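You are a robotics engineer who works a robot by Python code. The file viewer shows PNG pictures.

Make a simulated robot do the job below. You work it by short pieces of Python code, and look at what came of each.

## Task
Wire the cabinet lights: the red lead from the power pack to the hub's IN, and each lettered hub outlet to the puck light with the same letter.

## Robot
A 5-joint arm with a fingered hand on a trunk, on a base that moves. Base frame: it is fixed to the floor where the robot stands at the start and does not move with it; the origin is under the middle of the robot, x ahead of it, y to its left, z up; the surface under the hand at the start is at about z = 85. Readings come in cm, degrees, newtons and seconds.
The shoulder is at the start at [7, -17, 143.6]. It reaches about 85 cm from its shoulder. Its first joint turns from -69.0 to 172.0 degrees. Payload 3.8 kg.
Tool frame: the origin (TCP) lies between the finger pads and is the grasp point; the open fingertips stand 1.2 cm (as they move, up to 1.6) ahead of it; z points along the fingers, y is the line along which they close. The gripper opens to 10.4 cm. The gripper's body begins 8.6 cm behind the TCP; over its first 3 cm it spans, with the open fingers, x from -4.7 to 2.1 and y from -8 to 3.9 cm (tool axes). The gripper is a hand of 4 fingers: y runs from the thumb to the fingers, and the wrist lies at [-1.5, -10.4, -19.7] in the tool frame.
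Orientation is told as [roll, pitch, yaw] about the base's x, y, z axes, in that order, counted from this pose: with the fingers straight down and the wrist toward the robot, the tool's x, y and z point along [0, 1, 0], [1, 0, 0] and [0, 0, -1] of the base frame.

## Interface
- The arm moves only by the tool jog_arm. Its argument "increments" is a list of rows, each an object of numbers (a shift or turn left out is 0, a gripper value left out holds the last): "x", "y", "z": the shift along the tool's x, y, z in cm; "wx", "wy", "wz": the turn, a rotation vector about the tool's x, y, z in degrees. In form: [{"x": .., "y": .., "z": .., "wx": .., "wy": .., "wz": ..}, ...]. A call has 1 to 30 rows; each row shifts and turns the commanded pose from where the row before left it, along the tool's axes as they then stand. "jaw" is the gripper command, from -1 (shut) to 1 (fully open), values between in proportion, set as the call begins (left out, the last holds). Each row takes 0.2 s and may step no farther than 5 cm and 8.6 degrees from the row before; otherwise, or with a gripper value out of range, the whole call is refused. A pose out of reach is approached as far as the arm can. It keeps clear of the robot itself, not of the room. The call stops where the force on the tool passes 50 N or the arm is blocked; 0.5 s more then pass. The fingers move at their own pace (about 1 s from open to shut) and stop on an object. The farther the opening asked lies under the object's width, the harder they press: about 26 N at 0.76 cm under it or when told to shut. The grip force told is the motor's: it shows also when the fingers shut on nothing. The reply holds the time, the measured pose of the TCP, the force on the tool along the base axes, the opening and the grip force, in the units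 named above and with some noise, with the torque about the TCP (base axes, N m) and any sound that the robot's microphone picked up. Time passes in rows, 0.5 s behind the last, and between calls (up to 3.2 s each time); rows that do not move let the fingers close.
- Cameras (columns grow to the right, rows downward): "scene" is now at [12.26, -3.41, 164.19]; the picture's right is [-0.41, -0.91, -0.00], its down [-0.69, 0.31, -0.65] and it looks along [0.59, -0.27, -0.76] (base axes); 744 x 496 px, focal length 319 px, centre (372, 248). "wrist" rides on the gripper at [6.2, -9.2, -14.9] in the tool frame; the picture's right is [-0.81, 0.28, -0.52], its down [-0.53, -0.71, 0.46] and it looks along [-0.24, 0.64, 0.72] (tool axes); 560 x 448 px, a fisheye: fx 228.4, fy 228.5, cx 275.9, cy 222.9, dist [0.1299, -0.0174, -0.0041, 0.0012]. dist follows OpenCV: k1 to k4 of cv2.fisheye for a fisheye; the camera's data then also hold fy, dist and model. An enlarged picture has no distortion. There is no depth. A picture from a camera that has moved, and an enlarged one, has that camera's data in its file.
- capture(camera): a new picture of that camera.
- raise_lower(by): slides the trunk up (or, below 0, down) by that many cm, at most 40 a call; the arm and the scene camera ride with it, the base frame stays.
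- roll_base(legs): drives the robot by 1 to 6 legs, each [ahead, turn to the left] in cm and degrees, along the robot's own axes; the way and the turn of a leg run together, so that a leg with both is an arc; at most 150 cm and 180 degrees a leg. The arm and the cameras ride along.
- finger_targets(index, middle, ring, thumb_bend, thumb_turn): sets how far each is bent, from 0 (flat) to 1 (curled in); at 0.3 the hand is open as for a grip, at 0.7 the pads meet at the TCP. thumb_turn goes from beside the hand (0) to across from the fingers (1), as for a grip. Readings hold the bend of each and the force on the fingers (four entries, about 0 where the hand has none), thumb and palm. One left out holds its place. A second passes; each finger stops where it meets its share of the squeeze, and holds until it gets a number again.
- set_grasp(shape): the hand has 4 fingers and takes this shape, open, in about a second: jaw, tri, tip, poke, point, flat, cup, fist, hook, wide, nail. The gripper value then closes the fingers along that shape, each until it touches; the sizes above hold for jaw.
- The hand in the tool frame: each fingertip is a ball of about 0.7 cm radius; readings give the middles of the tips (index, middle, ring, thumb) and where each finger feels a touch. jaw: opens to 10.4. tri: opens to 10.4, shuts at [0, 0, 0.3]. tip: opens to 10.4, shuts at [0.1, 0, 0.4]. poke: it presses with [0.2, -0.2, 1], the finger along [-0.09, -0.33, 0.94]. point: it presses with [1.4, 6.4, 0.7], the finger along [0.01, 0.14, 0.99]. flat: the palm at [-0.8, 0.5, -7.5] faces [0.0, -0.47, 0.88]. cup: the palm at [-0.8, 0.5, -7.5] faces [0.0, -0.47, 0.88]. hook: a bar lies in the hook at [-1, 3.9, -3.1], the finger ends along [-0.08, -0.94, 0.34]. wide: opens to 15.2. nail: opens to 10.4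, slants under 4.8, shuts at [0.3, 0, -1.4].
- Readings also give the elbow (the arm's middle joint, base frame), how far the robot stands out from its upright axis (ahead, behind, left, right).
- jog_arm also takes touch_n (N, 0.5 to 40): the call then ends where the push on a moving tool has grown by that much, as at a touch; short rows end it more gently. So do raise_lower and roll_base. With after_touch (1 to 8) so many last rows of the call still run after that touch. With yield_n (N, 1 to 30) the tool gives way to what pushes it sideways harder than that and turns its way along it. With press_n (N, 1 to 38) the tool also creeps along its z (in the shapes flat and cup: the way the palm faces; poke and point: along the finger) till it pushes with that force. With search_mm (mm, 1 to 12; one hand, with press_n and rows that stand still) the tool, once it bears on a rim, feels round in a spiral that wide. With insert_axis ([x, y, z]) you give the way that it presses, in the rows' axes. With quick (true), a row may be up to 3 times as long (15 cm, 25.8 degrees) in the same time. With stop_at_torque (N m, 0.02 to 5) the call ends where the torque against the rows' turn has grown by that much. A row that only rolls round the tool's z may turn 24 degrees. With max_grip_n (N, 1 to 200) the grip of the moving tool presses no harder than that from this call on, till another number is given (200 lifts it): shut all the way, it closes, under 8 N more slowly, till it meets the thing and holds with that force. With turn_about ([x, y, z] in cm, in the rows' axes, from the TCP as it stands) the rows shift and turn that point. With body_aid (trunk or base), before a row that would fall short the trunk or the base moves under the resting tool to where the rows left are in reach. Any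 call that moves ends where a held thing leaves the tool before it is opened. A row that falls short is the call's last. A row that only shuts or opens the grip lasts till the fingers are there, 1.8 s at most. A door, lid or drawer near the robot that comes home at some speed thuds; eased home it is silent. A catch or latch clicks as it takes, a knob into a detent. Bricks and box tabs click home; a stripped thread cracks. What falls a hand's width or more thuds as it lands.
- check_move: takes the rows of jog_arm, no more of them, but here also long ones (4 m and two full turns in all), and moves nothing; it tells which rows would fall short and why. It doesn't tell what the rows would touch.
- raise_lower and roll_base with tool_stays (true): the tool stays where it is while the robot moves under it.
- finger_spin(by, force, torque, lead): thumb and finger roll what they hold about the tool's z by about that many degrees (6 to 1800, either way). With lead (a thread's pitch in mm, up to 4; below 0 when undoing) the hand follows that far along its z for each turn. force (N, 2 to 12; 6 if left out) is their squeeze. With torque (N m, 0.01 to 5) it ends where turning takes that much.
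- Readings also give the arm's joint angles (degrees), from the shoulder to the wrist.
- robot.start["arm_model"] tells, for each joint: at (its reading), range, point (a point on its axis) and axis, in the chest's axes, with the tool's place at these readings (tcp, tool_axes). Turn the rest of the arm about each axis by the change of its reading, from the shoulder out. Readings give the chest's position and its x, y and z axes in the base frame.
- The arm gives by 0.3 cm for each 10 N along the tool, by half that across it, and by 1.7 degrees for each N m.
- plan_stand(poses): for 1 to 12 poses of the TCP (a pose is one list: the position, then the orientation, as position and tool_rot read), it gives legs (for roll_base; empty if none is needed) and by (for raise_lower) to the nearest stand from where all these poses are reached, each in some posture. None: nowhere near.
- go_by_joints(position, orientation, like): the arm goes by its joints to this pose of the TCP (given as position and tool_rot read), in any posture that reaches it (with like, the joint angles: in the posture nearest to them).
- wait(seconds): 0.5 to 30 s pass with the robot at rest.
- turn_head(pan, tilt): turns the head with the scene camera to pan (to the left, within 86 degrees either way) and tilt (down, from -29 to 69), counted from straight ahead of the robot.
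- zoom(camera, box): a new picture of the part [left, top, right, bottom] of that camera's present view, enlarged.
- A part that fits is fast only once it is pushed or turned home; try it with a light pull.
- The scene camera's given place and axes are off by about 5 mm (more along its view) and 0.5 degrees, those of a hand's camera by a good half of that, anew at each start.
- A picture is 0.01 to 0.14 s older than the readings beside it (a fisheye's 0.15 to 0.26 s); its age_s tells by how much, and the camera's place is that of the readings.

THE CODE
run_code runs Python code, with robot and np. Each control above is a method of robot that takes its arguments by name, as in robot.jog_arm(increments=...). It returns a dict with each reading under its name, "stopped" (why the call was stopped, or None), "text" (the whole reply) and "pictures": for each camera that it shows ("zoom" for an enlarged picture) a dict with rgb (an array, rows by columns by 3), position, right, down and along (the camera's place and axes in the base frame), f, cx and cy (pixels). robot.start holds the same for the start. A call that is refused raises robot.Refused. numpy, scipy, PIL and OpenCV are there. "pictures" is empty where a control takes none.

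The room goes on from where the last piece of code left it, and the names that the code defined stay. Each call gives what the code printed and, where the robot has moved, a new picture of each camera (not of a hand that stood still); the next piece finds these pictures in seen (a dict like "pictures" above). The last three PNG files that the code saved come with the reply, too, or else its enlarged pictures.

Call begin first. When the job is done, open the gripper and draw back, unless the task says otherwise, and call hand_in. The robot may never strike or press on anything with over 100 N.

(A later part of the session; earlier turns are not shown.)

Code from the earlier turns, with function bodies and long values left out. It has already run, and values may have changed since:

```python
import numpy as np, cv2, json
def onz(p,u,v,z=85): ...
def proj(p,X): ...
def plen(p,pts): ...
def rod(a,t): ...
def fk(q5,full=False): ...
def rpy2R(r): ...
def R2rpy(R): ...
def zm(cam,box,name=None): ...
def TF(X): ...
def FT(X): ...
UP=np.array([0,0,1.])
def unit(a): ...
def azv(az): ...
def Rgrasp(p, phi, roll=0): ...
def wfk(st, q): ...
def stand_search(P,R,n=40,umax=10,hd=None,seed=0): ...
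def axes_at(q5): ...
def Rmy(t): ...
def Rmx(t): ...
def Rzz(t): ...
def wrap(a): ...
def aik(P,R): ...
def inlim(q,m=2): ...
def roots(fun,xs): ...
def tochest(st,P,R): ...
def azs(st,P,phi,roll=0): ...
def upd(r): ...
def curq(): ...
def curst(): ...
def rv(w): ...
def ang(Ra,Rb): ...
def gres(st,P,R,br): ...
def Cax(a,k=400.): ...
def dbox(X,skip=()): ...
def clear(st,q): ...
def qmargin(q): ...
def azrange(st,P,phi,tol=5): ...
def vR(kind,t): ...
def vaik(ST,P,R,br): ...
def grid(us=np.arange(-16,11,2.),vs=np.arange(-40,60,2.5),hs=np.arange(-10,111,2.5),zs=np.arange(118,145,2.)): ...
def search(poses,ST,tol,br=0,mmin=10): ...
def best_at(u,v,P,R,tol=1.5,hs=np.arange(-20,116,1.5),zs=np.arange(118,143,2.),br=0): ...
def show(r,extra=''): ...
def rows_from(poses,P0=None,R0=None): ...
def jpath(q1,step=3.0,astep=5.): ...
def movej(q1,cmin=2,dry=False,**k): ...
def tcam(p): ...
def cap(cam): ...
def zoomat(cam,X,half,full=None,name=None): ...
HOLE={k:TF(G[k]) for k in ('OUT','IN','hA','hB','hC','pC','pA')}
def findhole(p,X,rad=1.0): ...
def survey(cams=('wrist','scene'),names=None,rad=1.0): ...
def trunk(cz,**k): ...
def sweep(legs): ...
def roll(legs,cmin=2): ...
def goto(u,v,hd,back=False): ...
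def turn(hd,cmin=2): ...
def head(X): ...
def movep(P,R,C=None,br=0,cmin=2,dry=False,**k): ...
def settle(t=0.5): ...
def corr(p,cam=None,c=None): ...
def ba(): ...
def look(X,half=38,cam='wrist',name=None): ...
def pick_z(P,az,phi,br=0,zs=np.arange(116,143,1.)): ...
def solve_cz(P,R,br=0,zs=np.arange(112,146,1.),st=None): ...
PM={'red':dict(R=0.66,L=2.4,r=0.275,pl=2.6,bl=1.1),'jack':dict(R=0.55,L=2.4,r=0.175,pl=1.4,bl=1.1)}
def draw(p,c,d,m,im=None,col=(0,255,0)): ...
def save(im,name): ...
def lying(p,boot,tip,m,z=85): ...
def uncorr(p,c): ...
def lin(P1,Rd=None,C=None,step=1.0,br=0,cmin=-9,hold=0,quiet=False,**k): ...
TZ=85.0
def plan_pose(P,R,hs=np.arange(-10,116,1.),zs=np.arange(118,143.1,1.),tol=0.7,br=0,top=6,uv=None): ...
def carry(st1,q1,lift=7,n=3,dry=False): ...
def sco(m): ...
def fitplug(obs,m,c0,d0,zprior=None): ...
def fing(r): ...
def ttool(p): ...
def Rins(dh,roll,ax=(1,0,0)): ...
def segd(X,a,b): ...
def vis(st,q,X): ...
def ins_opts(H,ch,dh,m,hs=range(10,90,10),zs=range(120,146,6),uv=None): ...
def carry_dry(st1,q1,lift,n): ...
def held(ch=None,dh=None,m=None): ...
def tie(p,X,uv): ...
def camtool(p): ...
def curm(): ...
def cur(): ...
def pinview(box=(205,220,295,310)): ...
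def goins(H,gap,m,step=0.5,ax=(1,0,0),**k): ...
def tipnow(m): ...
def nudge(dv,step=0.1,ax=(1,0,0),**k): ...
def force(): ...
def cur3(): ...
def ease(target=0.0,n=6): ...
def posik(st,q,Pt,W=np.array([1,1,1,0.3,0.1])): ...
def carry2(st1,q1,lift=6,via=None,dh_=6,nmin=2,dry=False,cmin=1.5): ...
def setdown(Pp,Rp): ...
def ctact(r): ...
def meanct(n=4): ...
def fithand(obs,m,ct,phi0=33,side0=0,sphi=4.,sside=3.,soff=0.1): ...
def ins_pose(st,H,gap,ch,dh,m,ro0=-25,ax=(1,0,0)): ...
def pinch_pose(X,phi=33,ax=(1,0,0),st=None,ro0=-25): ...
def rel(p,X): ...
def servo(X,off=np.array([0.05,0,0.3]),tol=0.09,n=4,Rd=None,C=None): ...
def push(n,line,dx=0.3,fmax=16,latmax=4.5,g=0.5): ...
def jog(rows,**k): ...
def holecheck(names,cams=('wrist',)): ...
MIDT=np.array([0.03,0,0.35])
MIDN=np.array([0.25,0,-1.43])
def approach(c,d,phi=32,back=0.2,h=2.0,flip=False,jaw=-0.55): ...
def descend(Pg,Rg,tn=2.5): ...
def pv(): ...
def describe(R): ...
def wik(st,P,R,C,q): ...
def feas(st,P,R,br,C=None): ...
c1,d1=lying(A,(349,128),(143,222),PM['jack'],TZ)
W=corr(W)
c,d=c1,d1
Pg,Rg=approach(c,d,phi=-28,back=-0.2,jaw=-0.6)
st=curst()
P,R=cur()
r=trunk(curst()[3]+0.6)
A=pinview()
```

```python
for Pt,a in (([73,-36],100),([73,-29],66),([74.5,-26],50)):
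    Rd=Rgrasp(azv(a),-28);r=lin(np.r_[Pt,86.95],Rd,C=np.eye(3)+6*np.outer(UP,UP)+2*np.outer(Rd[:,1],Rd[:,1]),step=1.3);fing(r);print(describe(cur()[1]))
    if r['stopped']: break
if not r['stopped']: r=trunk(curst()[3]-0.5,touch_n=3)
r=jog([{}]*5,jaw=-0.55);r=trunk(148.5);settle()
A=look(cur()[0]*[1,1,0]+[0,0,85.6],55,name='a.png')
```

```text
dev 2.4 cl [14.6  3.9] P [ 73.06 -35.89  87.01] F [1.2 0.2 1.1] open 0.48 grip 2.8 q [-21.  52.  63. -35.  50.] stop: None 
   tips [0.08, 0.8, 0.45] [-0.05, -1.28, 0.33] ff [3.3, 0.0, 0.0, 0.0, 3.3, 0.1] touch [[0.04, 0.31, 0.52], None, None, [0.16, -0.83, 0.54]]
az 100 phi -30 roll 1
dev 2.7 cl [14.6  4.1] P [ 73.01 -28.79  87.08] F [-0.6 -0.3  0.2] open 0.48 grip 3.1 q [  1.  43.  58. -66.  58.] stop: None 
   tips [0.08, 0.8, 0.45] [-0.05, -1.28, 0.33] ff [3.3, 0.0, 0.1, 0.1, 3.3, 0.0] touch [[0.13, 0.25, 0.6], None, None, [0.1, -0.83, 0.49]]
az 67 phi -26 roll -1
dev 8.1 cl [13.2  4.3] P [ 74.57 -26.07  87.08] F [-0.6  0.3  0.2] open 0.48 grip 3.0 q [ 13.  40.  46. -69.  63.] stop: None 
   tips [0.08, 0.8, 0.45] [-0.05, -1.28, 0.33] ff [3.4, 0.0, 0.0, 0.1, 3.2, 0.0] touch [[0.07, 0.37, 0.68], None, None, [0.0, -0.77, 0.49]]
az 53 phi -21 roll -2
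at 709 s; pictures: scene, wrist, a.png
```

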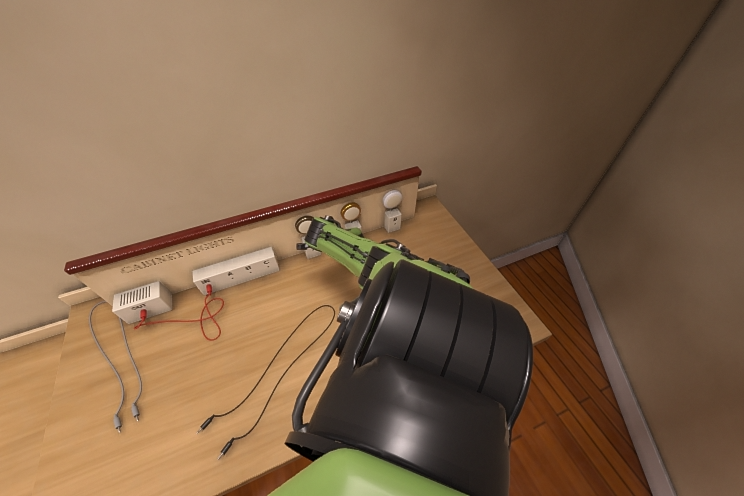

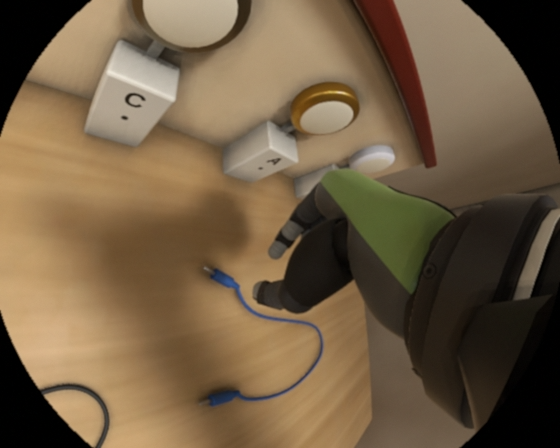

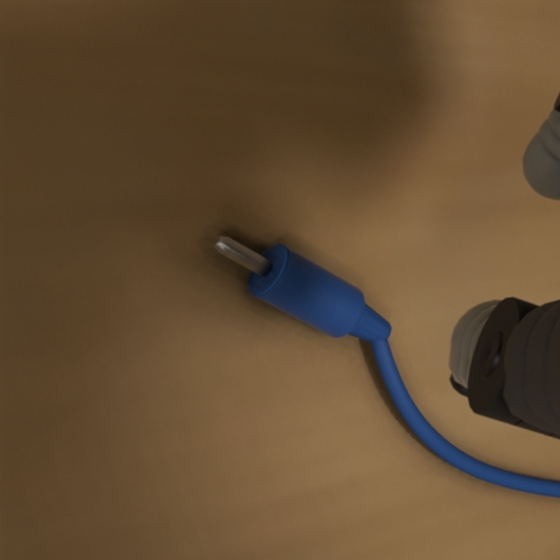

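```python
c1,d1=lying(A,(384,330),(221,245),PM['jack'],TZ);A0=A
r=upd(robot.set_grasp(shape='nail'));MID=MIDN;r=jog([{}]*3,jaw=-0.55,max_grip_n=5)
o=plan_pose(c1+[0,0,-1.1],Rgrasp(d1,27),zs=np.arange(126,141.1),top=3,tol=0.5);st1,q1=o[0]
ins_opts(HOLE['pC'],np.array([0.5,0,-1.2]),unit([np.cos(0.42),0,np.sin(0.42)]),PM['jack'],hs=range(5,50,10),zs=range(122,142,6))
s=st1.copy();s[3]+=6;q1=posik(s,q1,wfk(s,q1)[0]-d1*3.5)
r=carry2(st1,q1,6,nmin=3)
A=look(c1,45,name='a.png')
```

```text
centre [ 73.99 -26.63  85.6 ] az 62.5 len 4.72
[  5.73  -6.92  52.   141.  ] res -0.2 m 37.0 [-29.  53.  59. -10. 124.] [11.4  0.4]
[  5.73  -6.92  51.   140.  ] res 0.2 m 36.0 [-30.  54.  62. -12. 125.] [11.4  0.5]
[  5.73  -6.92  51.   139.  ] res -0.2 m 33.0 [-33.  56.  65. -13. 127.] [11.4  0.4]
15 122 roll -36->-36 [ 58.  10.  41. -81. 112.] m 29 cl [8.3 1.1] vis tip -0.2 front -0.1
15 128 roll -36->-37 [ 59.  10.  25. -67. 112.] m 23 cl [8.3 1.1] vis tip -0.5 front -0.2
25 122 roll -28->-29 [ 49.  21.  54. -88. 114.] m 22 cl [8.3 1. ] vis tip -1.8 front -1.5
25 128 roll -29->-30 [ 48.  20.  45. -78. 115.] m 32 cl [8.3 1. ] vis tip -2.0 front -1.7
25 134 roll -30->-31 [ 52.  19.  25. -61. 116.] m 23 cl [8.3 1.1] vis tip -1.9 front -1.7
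35 122 roll -18->-20 [ 41.  32.  62. -94. 118.] m 17 cl [8.2 0.9] vis tip -3.4 front -3.1
35 128 roll -20->-21 [ 39.  30.  54. -84. 120.] m 27 cl [8.2 0.9] vis tip -3.7 front -3.2
35 134 roll -21->-23 [ 40.  28.  41. -71. 121.] m 39 cl [8.2 1. ] vis tip -3.7 front -3.3
45 122 roll -7->-8 [ 32.  43.  66. -98. 122.] m 13 cl [8.2 0.7] vis tip -4.6 front -5.2
45 128 roll -9->-10 [ 30.  40.  58. -88. 125.] m 23 cl [8.2 0.8] vis tip -4.3 front -4.9
45 134 roll -11->-13 [ 31.  37.  47. -76. 126.] m 34 cl [8.2 0.8] vis tip -4.3 front -4.9
worst [14.03  6.69]
None P [ 72.43 -29.74  90.44] F [ 0.1  0.4 -0. ] open 2.34 grip 0.1 q [-34.  54.  59. -10. 123.] stop: None 
[  5.84  -7.1   52.05 147.18]
at 722 s; pictures: scene, wrist, a.png
```

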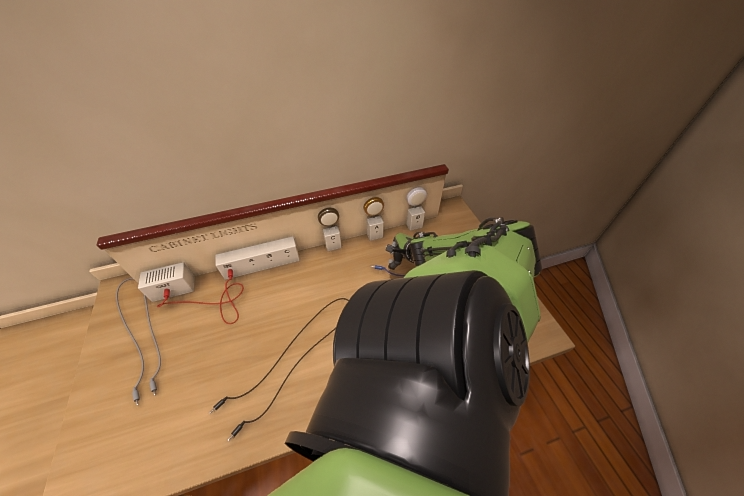

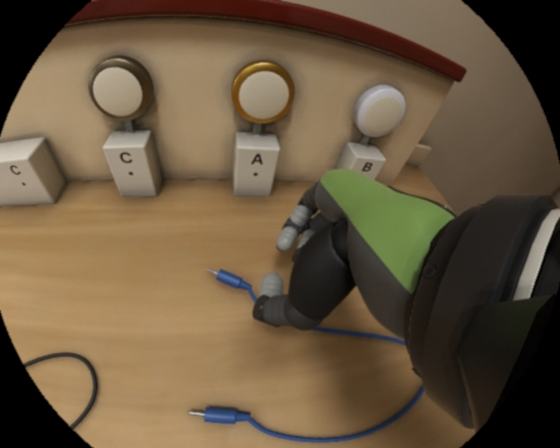

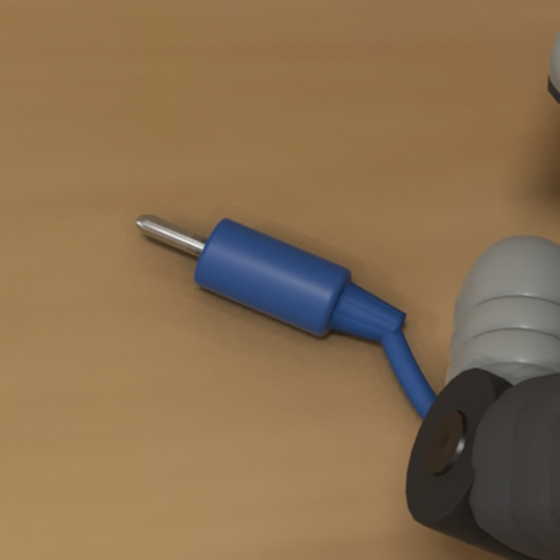

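```python
c,d=fitplug([(A0,dict(boot=(384,330),front=(269,271),tip=(221,245))),(A,dict(tip=(138,221),front=(211,253),back=(336,302),boot=(398,326)))],PM['jack'],c1,d1)
c,d=lying(A,(398,326),(138,221),PM['jack'],TZ)
def report(r):
    P,R=cur3();print('touch z',[(j,(P+R@np.array(t))[2].round(2)) for j,t in enumerate(r.get('touch') or []) if t],'tips z',[float((P+R@np.array(r['fingertips'][j]))[2].round(2)) for j in (0,3)],describe(R))
Pg,Rg=approach(c,d,phi=27,back=0.2)
r=descend(Pg,Rg,3);r=jog([{}]*2);fing(r);report(r)
A=pv();save(draw(A,c,d,PM['jack']),'a.png')
```

```text
fit c [ 73.99 -26.53  85.69] az 62.6 el 1.1 rms 0.020
centre [ 74.04 -26.54  85.6 ] az 61.7 len 4.8
cz [(141.9, array([-26.,  51.,  57., -10., 122.]))]
movej n 3 clear [16.67  5.72] zmin 89.8 end [ 74.13 -26.35  89.78]
 P [ 73.94 -26.24  89.54] F [-0.1 -0.3 -1.1] open 2.34 grip 0.0 q [-26.  51.  57. -10. 122.] stop: None 
dev 0.4 cl [13.4  2.4] P [ 74.27 -26.26  86.4 ] F [ 0.2 -0.2  0. ] open 2.34 grip 0.0 q [-26.  51.  56.  -9. 121.] stop: None 
 P [ 74.2  -26.3   84.93] F [0.1 0.3 0.1] open 2.34 grip 0.0 q [-26.  51.  56. -10. 121.] stop: None 
dev 0.2 cl [10.8 -0.1] P [ 74.28 -26.29  84.45] F [-0.9  0.9  0.9] open 2.34 grip 0.0 q [-25.  50.  55.  -9. 120.] stop: stopped in row 8: the force on the tool changed by as much as was asked; the commanded pose now lies on the row's line, as far along as the tool got 
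   tips [0.32, 1.88, -1.39] [0.28, -2.02, -1.55] ff [0.0, 0.1, 0.0, 0.0, 0.6, 0.0] touch [None, None, None, [-0.23, -2.17, -0.71]]
target [ 74.14 -26.34  84.46] at [ 74.11 -26.39  84.41]
   tips [0.32, 1.88, -1.39] [0.33, -1.92, -1.59] ff [0.0, 0.0, 0.0, 0.0, 0.7, 0.0] touch [None, None, None, [-0.29, -2.26, -0.75]]
touch z [(3, np.float64(84.86))] tips z [85.72, 85.9] az 62 phi 27 roll 0
at 730 s; pictures: scene, wrist, a.png
```

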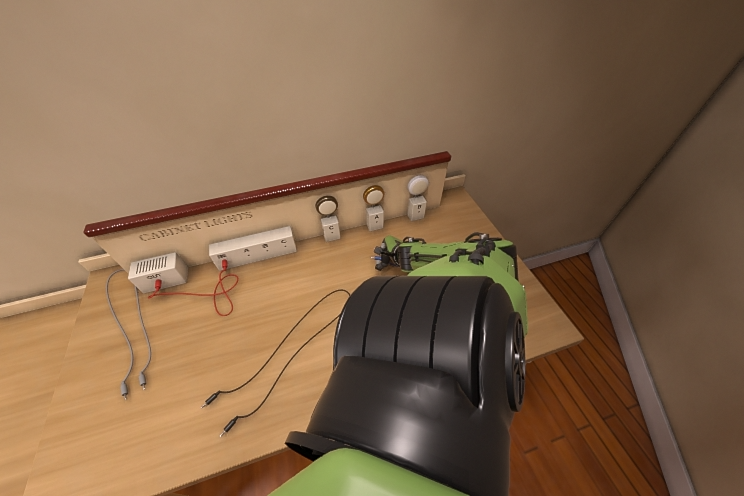

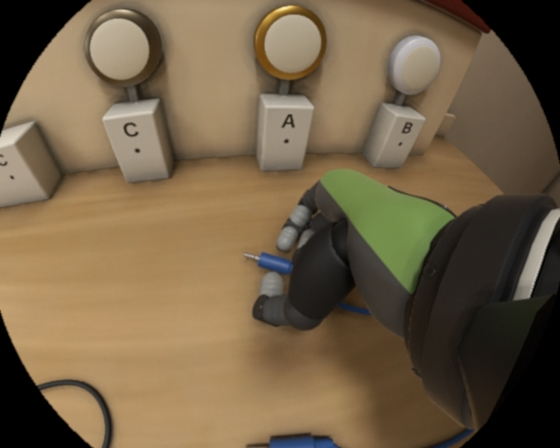

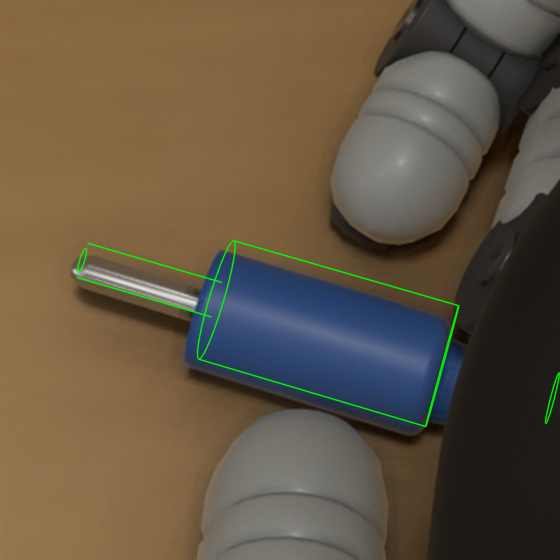

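```python
def grab(lift=4.5):
    P,R=cur();r=lin(P+[0,0,-0.1],R,C=Cax(R[:,1],10),step=0.05,quiet=True)
    r=jog([{}]*8,jaw=-1,max_grip_n=5);show(r);fing(r);a=pv()
    r=trunk(curst()[3]+1.0);r=trunk(min(curst()[3]+lift-1,148.7));show(r);fing(r);b=pv()
    save(np.hstack([a['rgb'],b['rgb']]),'a.png');return b
A=grab()
```

```text
P [ 74.17 -26.35  84.32] F [-0.1 -0.   0.5] open 0.66 grip 5.1 q [-25.  50.  55.  -9. 120.] stop: None 
   tips [0.41, 0.86, -1.42] [0.34, -1.29, -1.5] ff [3.9, 0.0, 0.0, 0.1, 4.1, 0.0] touch [[0.33, 0.35, -1.15], None, None, [0.21, -0.68, -1.41]]
 P [ 74.3  -26.39  88.91] F [-0.3  0.2  0.7] open 0.65 grip 4.5 q [-25.  50.  54.  -9. 120.] stop: None 
   tips [0.41, 0.86, -1.42] [0.34, -1.29, -1.5] ff [3.7, 0.0, 0.0, 0.0, 3.7, 0.1] touch [[0.3, 0.39, -1.16], None, None, [0.22, -0.74, -1.36]]
at 736 s; pictures: scene, wrist, a.png
```

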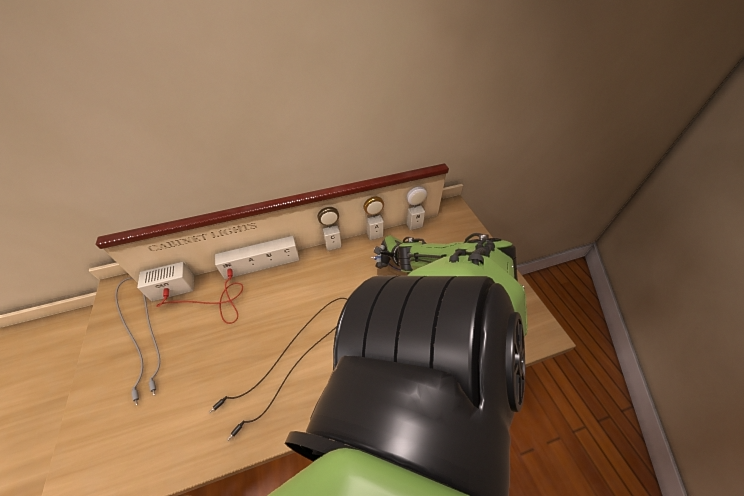

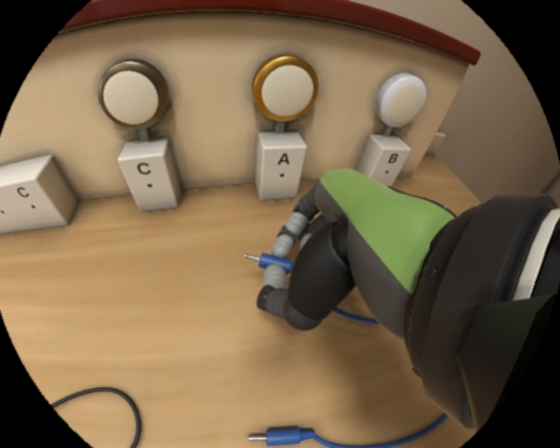

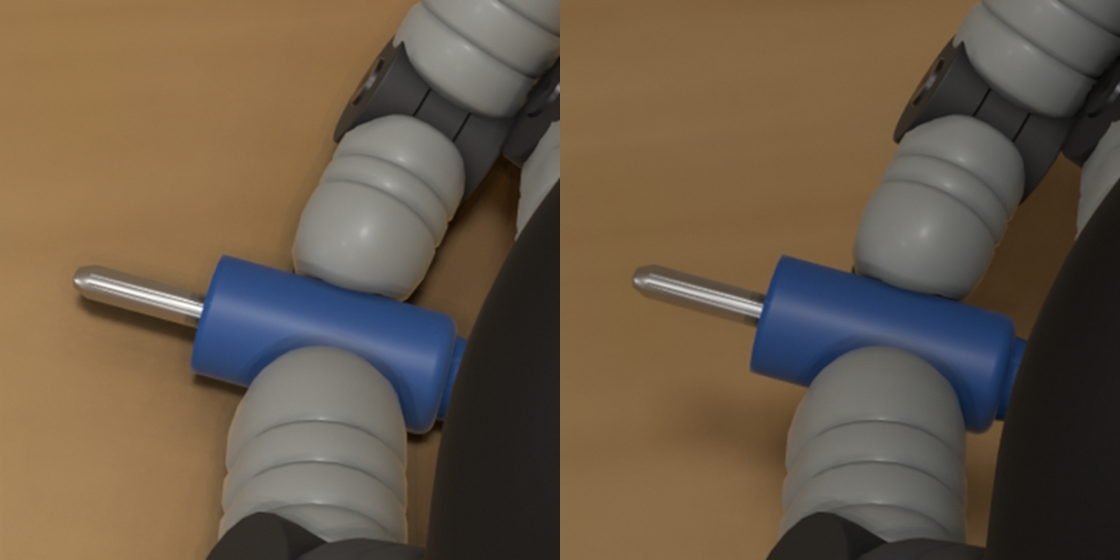

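```python
J=PM['jack']
ch,dh=fithand([(A,dict(tip=(75,280),front=(208,314),back=(436,374)))],J,np.array([0.24,-0.17,-1.22]),phi0=27,side0=-2,sphi=3);held(ch,dh,J)
st1=curst();st1[2]=15;st1[3]=122
P,R,q1,ro=ins_pose(st1,HOLE['pC'],4,ch,dh,J);print(P,q1,ro)
carry2(st1,q1,2.5,via=[[74,-22,91]],dry=True)
r=carry2(st1,q1,2.5,via=[[74,-22,91]]);fing(r)
r=trunk(122);head(HOLE['pC']);settle()
A=pv();save(draw(ttool(A),ch,dh,J),'a.png');B=look(HOLE['pC']-[4,0,0],36,'scene',name='b.png')
```

```text
in hand c [ 0.38 -0.1  -1.17] phi 27.9 side -1.7 chi 0.29 pinch s -0.15 out -0.02
[ 79.65 -14.45  87.91] [ 42.74  10.03  69.81 -92.96 117.71] -36.63644817255784
1 [ 47. 144.] [ 72. -33.  89.] [ 75. -21.  90.] [-21.  50.  70. -20. 120.] [15.5  4.9]
2 [ 41. 141.] [ 73. -28.  90.] [ 75. -19.  91.] [-17.  48.  82. -33. 119.] [15.5  5.4]
3 [ 36. 137.] [ 73. -26.  91.] [ 75. -18.  91.] [ -7.  41.  88. -46. 119.] [15.3  5.5]
4 [ 31. 134.] [ 74. -24.  91.] [ 77. -16.  91.] [  5.  32.  90. -60. 119.] [13.8  4.7]
5 [ 26. 131.] [ 75. -23.  91.] [ 78. -14.  91.] [ 18.  23.  87. -74. 118.] [10.1  4.2]
6 [ 20. 128.] [ 77. -21.  91.] [ 79. -13.  91.] [ 31.  15.  80. -85. 118.] [9.2 4.1]
7 [ 15. 124.] [ 78. -19.  91.] [ 80. -14.  90.] [ 43.  10.  70. -93. 118.] [9.2 3.7]
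worst [9.22 3.7 ]
worst [9.22 3.7 ]
None P [ 79.38 -14.71  90.15] F [-0.5  0.  -0. ] open 0.59 grip 5.2 q [ 42.  10.  70. -93. 118.] stop: None 
[  5.78  -6.95  14.84 124.61]
   tips [0.41, 0.86, -1.42] [0.31, -1.29, -1.54] ff [4.2, 0.1, 0.0, 0.1, 4.1, 0.0] touch [[0.26, 0.38, -1.24], None, None, [0.2, -0.75, -1.31]]
at 764 s; pictures: scene, wrist, a.png, b.png
```

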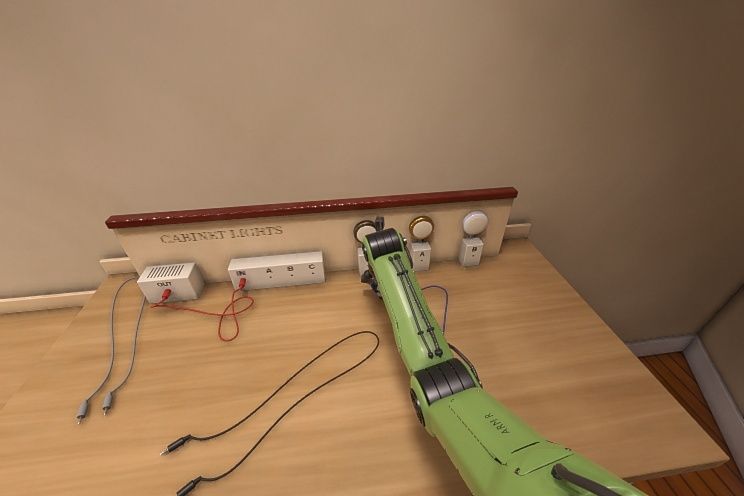

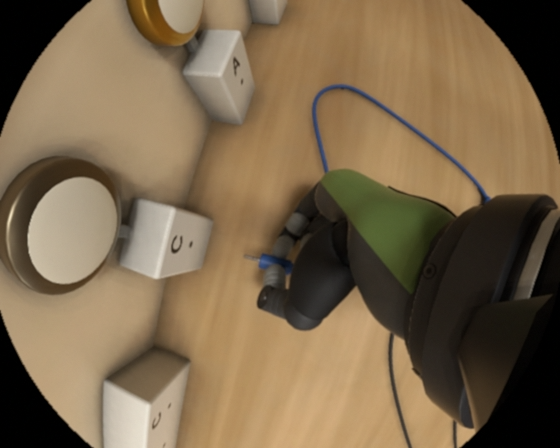

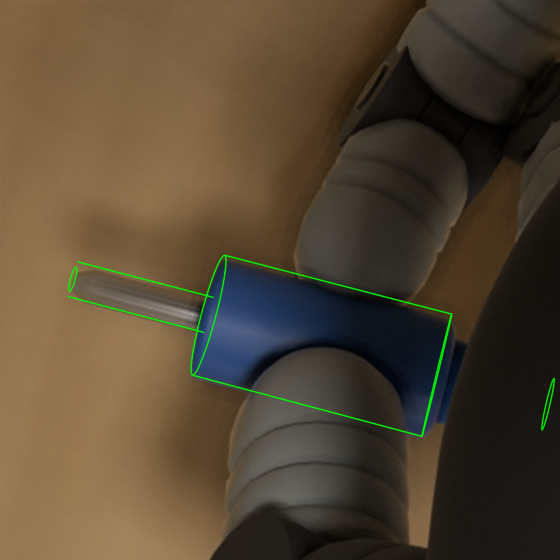

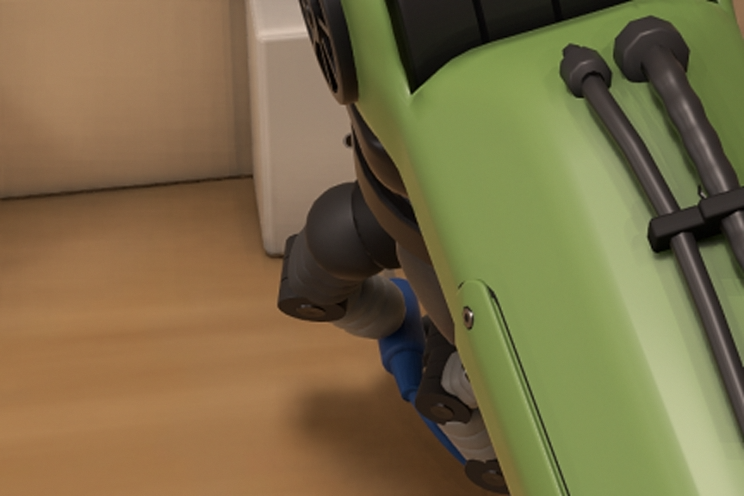

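```python
P,R=cur();save(np.hstack([B['rgb'][150:450,250:550],draw(B,P+R@ch,R@dh,J)[150:450,250:550]]).repeat(2,0).repeat(2,1),'b.png')
def holeat(k):
    W=look(HOLE[k],40);b=findhole(W,HOLE[k]);H=onz(W,*b[0],88.95);print('hole',H,b[1:]);return H
H=holeat('pC');held()
r=goins(H,1.5,J,step=0.5,touch_n=3);H=holeat('pC')
r=goins(H,0.4,J,step=0.3,touch_n=2.5,hold=2);fing(r)
A=pinview((215,230,265,280));save(A['rgb'],'a.png')
```

```text
hole [ 86.11 -15.09  88.95] (np.float64(0.12696365208071553), np.float64(0.09304603752867036))
dev 0.2 cl [7.5 1.5] P [ 82.35 -14.4   87.86] F [0.3 0.8 0.3] open 0.59 grip 4.8 q [ 49.  10.  59. -88. 117.] stop: None 
   tip [ 84.62 -15.13  88.88] dir [1.0, -0.0, -0.003] roll -37.2
Traceback (most recent call last):
  File "code124", line 6, in <module>
    r=goins(H,1.5,J,step=0.5,touch_n=3);H=holeat('pC')
                                          ~~~~~~^^^^^^
  File "code124", line 4, in holeat
    W=look(HOLE[k],40);b=findhole(W,HOLE[k]);H=onz(W,*b[0],88.95);print('hole',H,b[1:]);return H
                                                      ~^^^
TypeError: 'NoneType' object is not subscriptable
at 766 s; pictures: scene, wrist, b.png
```

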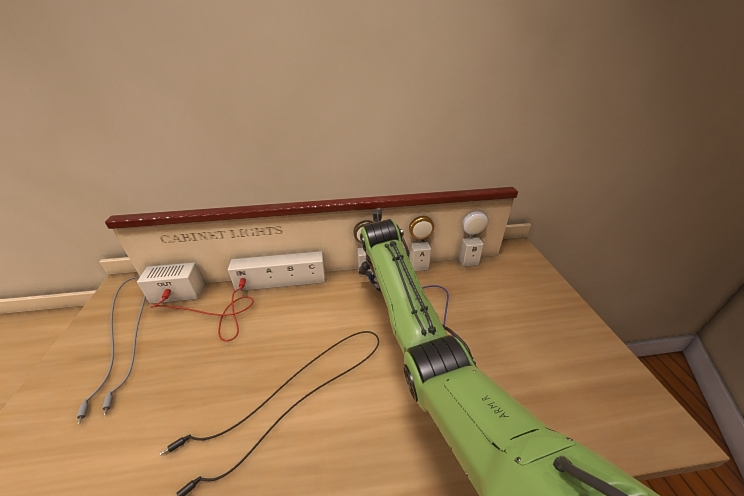

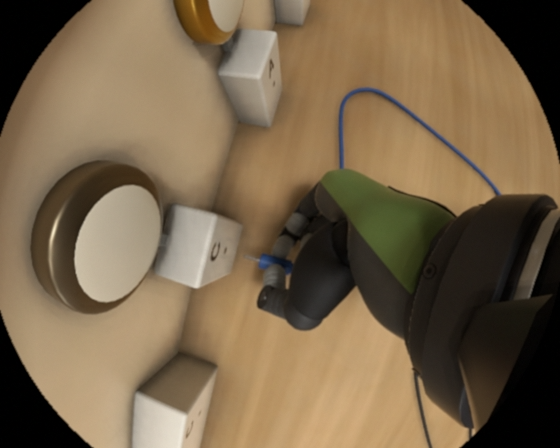

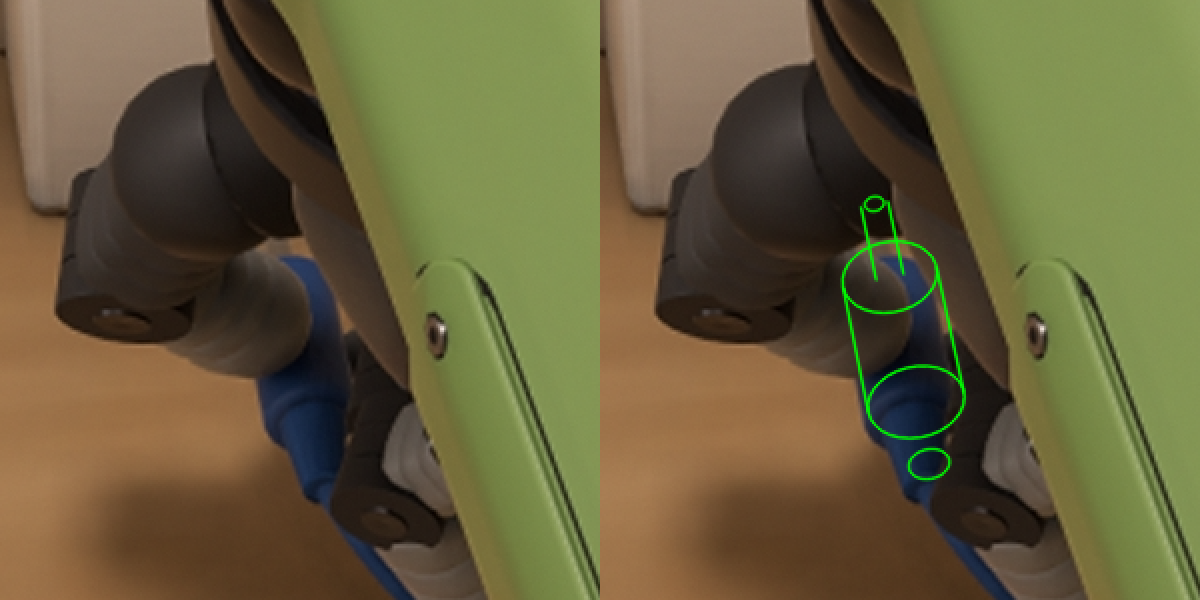

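```python
print(proj(B,H))
Bt=tie(B,H,(351,141))
fithand([(pv(),dict(tip=(75,280),front=(208,314),back=(436,374))),(Bt,dict(boot=(409,392),back=(403,357)))],J,np.array([0.24,-0.17,-1.22]),phi0=27,side0=-2,sphi=3)
A=pinview((210,230,270,290));im=draw(ttool(A),ch,dh,J);cv2.circle(im,tuple(proj(A,H).astype(int)),2,(0,255,255),-1);save(np.hstack([A['rgb'],im]),'a.png')
```

```text
[354.18 137.74]
tie [ 0.04 -0.1   0.06]
in hand c [ 0.36 -0.08 -1.13] phi 26.1 side -2.5 chi 0.36 pinch s -0.14 out 0.03
at 766 s; pictures: a.png
```

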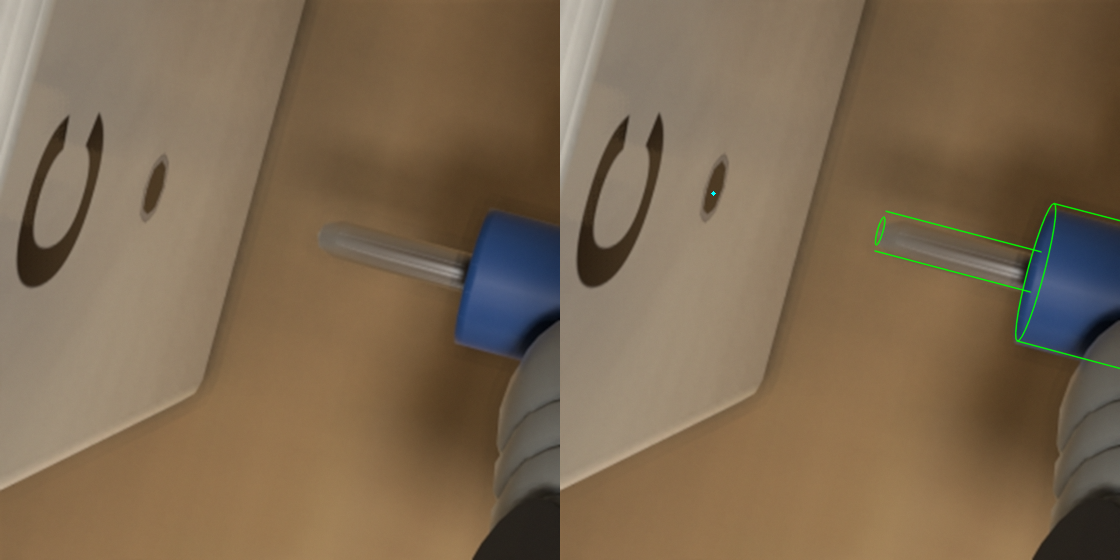

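```python
ch,dh=fithand([(A,dict(tip=(320,236),front=(475,279))),(Bt,dict(boot=(409,392),back=(403,357)))],J,np.array([0.24,-0.17,-1.22]),phi0=27,side0=-2,sphi=3)
H=onz(A,154,188,88.95);print(H)
r=goins(H,0.35,J,step=0.3,touch_n=2.5,hold=2);fing(r)
def hv(box=(222,235,266,279)):
    p=pinview(box);return p
def stretch(im):
    g=im.astype(float);lo,hi=np.percentile(g,[2,98]);return np.clip((g-lo)/(hi-lo)*255,0,255).astype(np.uint8)
A=hv();save(np.hstack([A['rgb'],stretch(A['rgb'])]),'a.png');print(tipnow(J),cur3()[0]-cur()[0])
```

```text
in hand c [ 0.34 -0.14 -1.14] phi 25.8 side -2.8 chi 0.25 pinch s -0.12 out 0.02
[ 86.11 -15.14  88.95]
dev 0.4 cl [9.7 1.9] P [ 83.32 -14.55  88.03] F [ 0.1 -0.2  0.2] open 0.59 grip 4.7 q [ 53.  10.  52. -86. 116.] stop: None 
   tip [ 85.71 -15.15  89.05] dir [1.0, 0.0, 0.007] roll -37.0
   tips [0.41, 0.86, -1.42] [0.31, -1.29, -1.54] ff [4.0, 0.0, 0.1, 0.0, 4.0, 0.0] touch [[0.26, 0.41, -1.18], None, None, [0.2, -0.65, -1.31]]
[ 85.71 -15.15  89.05] [-0.01  0.01  0.02]
at 768 s; pictures: scene, wrist, a.png
```

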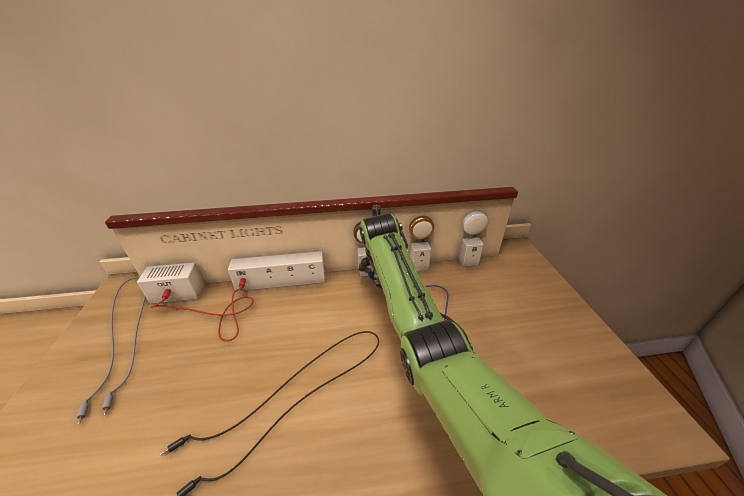

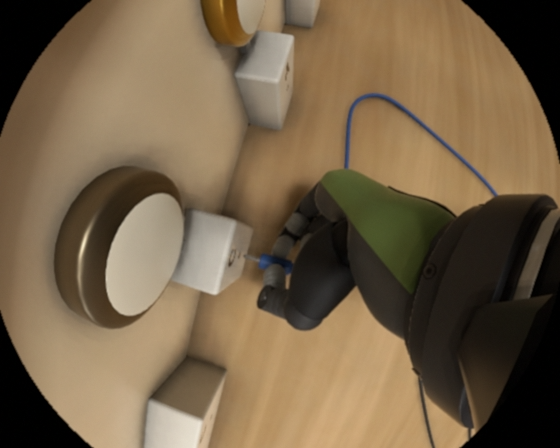

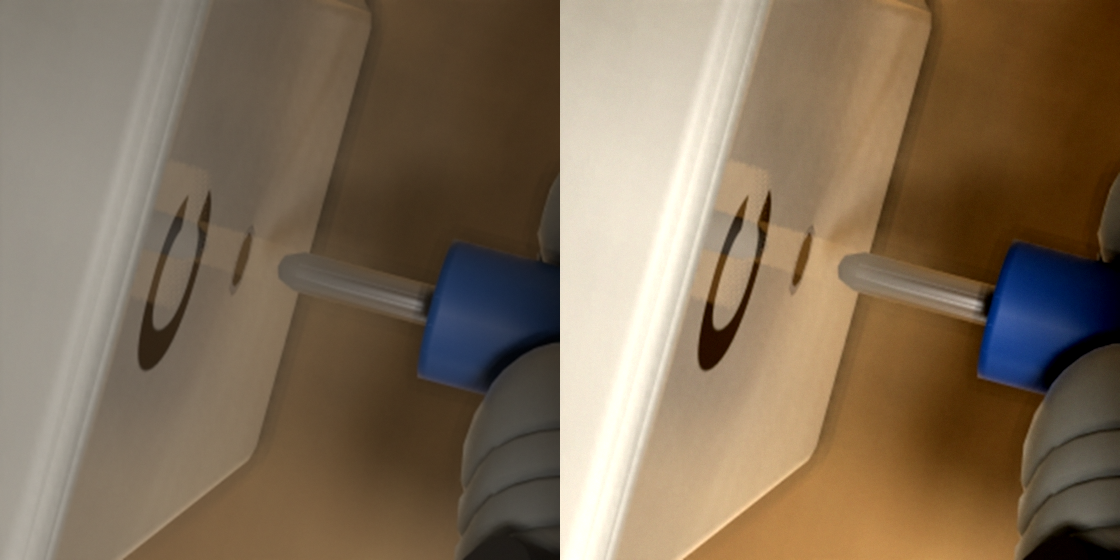

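```python
r=nudge([0.9,0,-0.03],step=0.06,touch_n=2.2,hold=2);fing(r)
A=hv();save(np.hstack([A['rgb'],stretch(A['rgb'])]),'a.png');print(tipnow(J))
```

```text
dev 0.4 cl [9.1 1.7] P [ 84.17 -14.63  87.87] F [-1.4 -0.6  0.4] open 0.56 grip 3.2 q [ 55.  10.  46. -84. 115.] stop: stopped in row 17: the force on the tool changed by as much as was asked; the commanded pose now lies on the row's line, as far along as the tool got 
   moved [ 0.86  0.02 -0.14]
   tips [0.41, 0.95, -1.33] [0.31, -1.29, -1.54] ff [3.5, 0.0, 0.1, 0.0, 3.5, 0.0] touch [[0.21, 0.4, -1.27], None, None, [0.22, -0.72, -1.22]]
[ 86.57 -15.14  88.89]
at 772 s; pictures: scene, wrist, a.png
```

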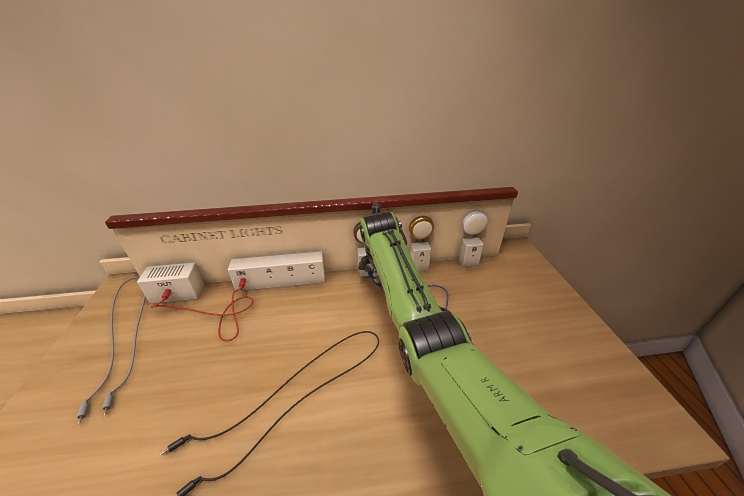

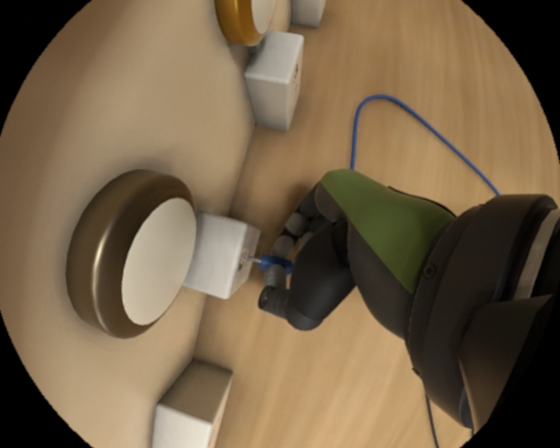

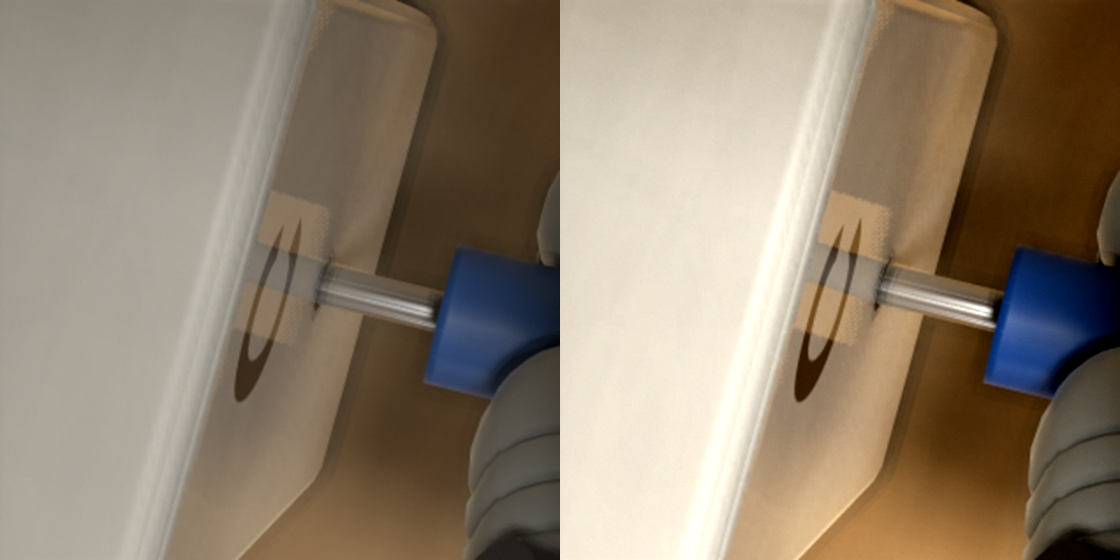

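```python
r=jog([{}],max_grip_n=12)
line=cur3()[0][1:]+[0,0.02];ims=[]
for j in range(3):
    r,ok=push(1,line,dx=0.2,fmax=6,latmax=3);fing(r);ims.append(hv((228,235,282,289))['rgb'])
    if not ok: break
save(np.hstack(ims),'a.png')
```

```text
0 P [ 84.25 -14.49  87.88] F [-3.3  0.2  0.5] Fout 0.3 out 0.28 grip 12.0 open 0.46 [] None
   tips [0.33, 0.8, -1.28] [0.31, -1.29, -1.54] ff [10.8, 0.0, 0.0, 0.0, 11.3, 0.0] touch [[0.29, 0.4, -1.08], None, None, [0.5, -0.81, -1.04]]
0 P [ 84.46 -14.6   87.83] F [-3.3  0.5  0.9] Fout 0.4 out 0.40 grip 11.9 open 0.46 [] None
   tips [0.33, 0.8, -1.28] [0.31, -1.29, -1.54] ff [11.5, 0.0, 0.0, 0.0, 12.1, 0.0] touch [[0.21, 0.34, -0.97], None, None, [0.44, -0.77, -0.96]]
0 P [ 84.6  -14.55  87.93] F [-5.5  1.5  0.1] Fout -0.8 out 0.30 grip 12.6 open 0.46 [] None
   tips [0.33, 0.8, -1.28] [0.31, -1.29, -1.54] ff [11.3, 0.0, 0.1, 0.1, 11.9, 0.0] touch [[0.21, 0.37, -0.99], None, None, [0.41, -0.76, -1.17]]
at 776 s; pictures: scene, wrist, a.png
```

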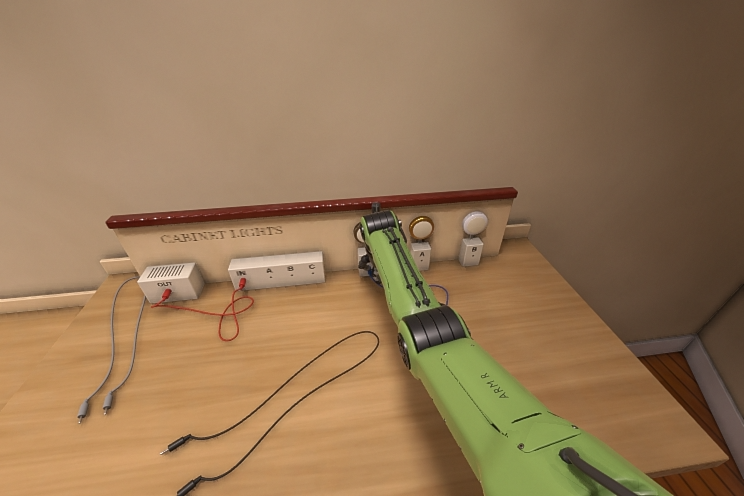

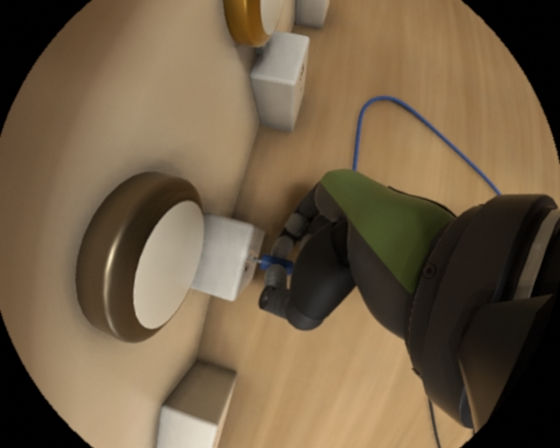

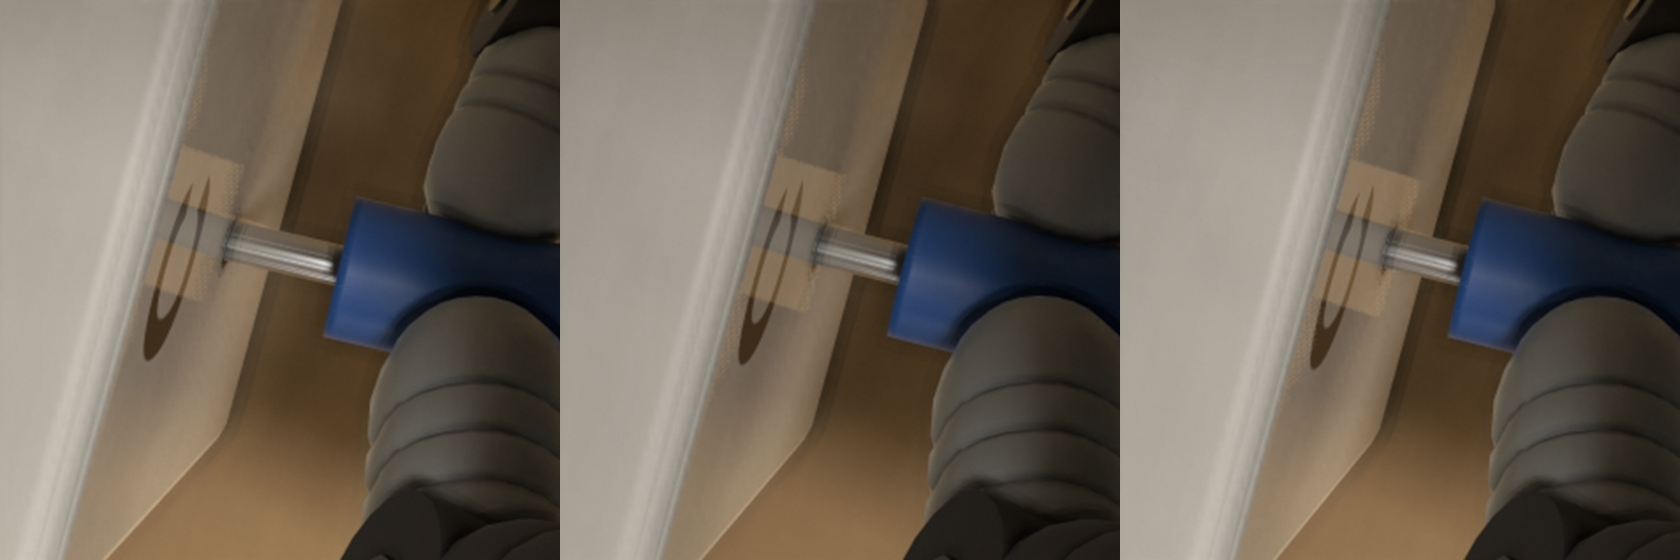

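```python
r=jog([{}],max_grip_n=16);ims=[]
for j in range(3):
    r,ok=push(2,line,dx=0.2,fmax=12,latmax=4);fing(r);ims.append(hv((232,235,286,289))['rgb']);print(r['torque'],np.round(clear(curst(),curq()),1))
    if not ok: break
save(np.hstack(ims),'a.png')
```

```text
0 P [ 84.66 -14.65  87.93] F [-8.9 -0.2  0.5] Fout 0.5 out 0.34 grip 15.9 open 0.44 [] None
1 P [ 84.77 -14.64  87.97] F [-11.2  -1.3   2.2] Fout 2.6 out 0.36 grip 16.4 open 0.41 [] None
   tips [0.77, 0.75, -1.31] [-0.06, -1.15, -1.48] ff [15.2, 0.1, 0.1, 0.0, 16.1, 0.0] touch [[1.05, 0.38, -0.68], None, None, [0.28, -0.8, -1.01]]
[-0.02, -0.04, -0.09] [8.4 1.2]
0 P [ 85.09 -14.53  88.  ] F [-10.3   1.2   3.3] Fout 2.0 out 0.28 grip 16.3 open 0.37 [] stopped in row 4: the force on the tool changed by
   tips [0.41, 0.8, -1.32] [0.04, -1.15, -1.54] ff [16.6, 0.0, 0.0, 0.0, 16.7, 0.1] touch [[0.29, 0.4, -1.04], None, None, [0.27, -0.83, -1.14]]
[-0.02, -0.02, -0.01] [8.1 0.8]
at 779 s; pictures: scene, wrist, a.png
```

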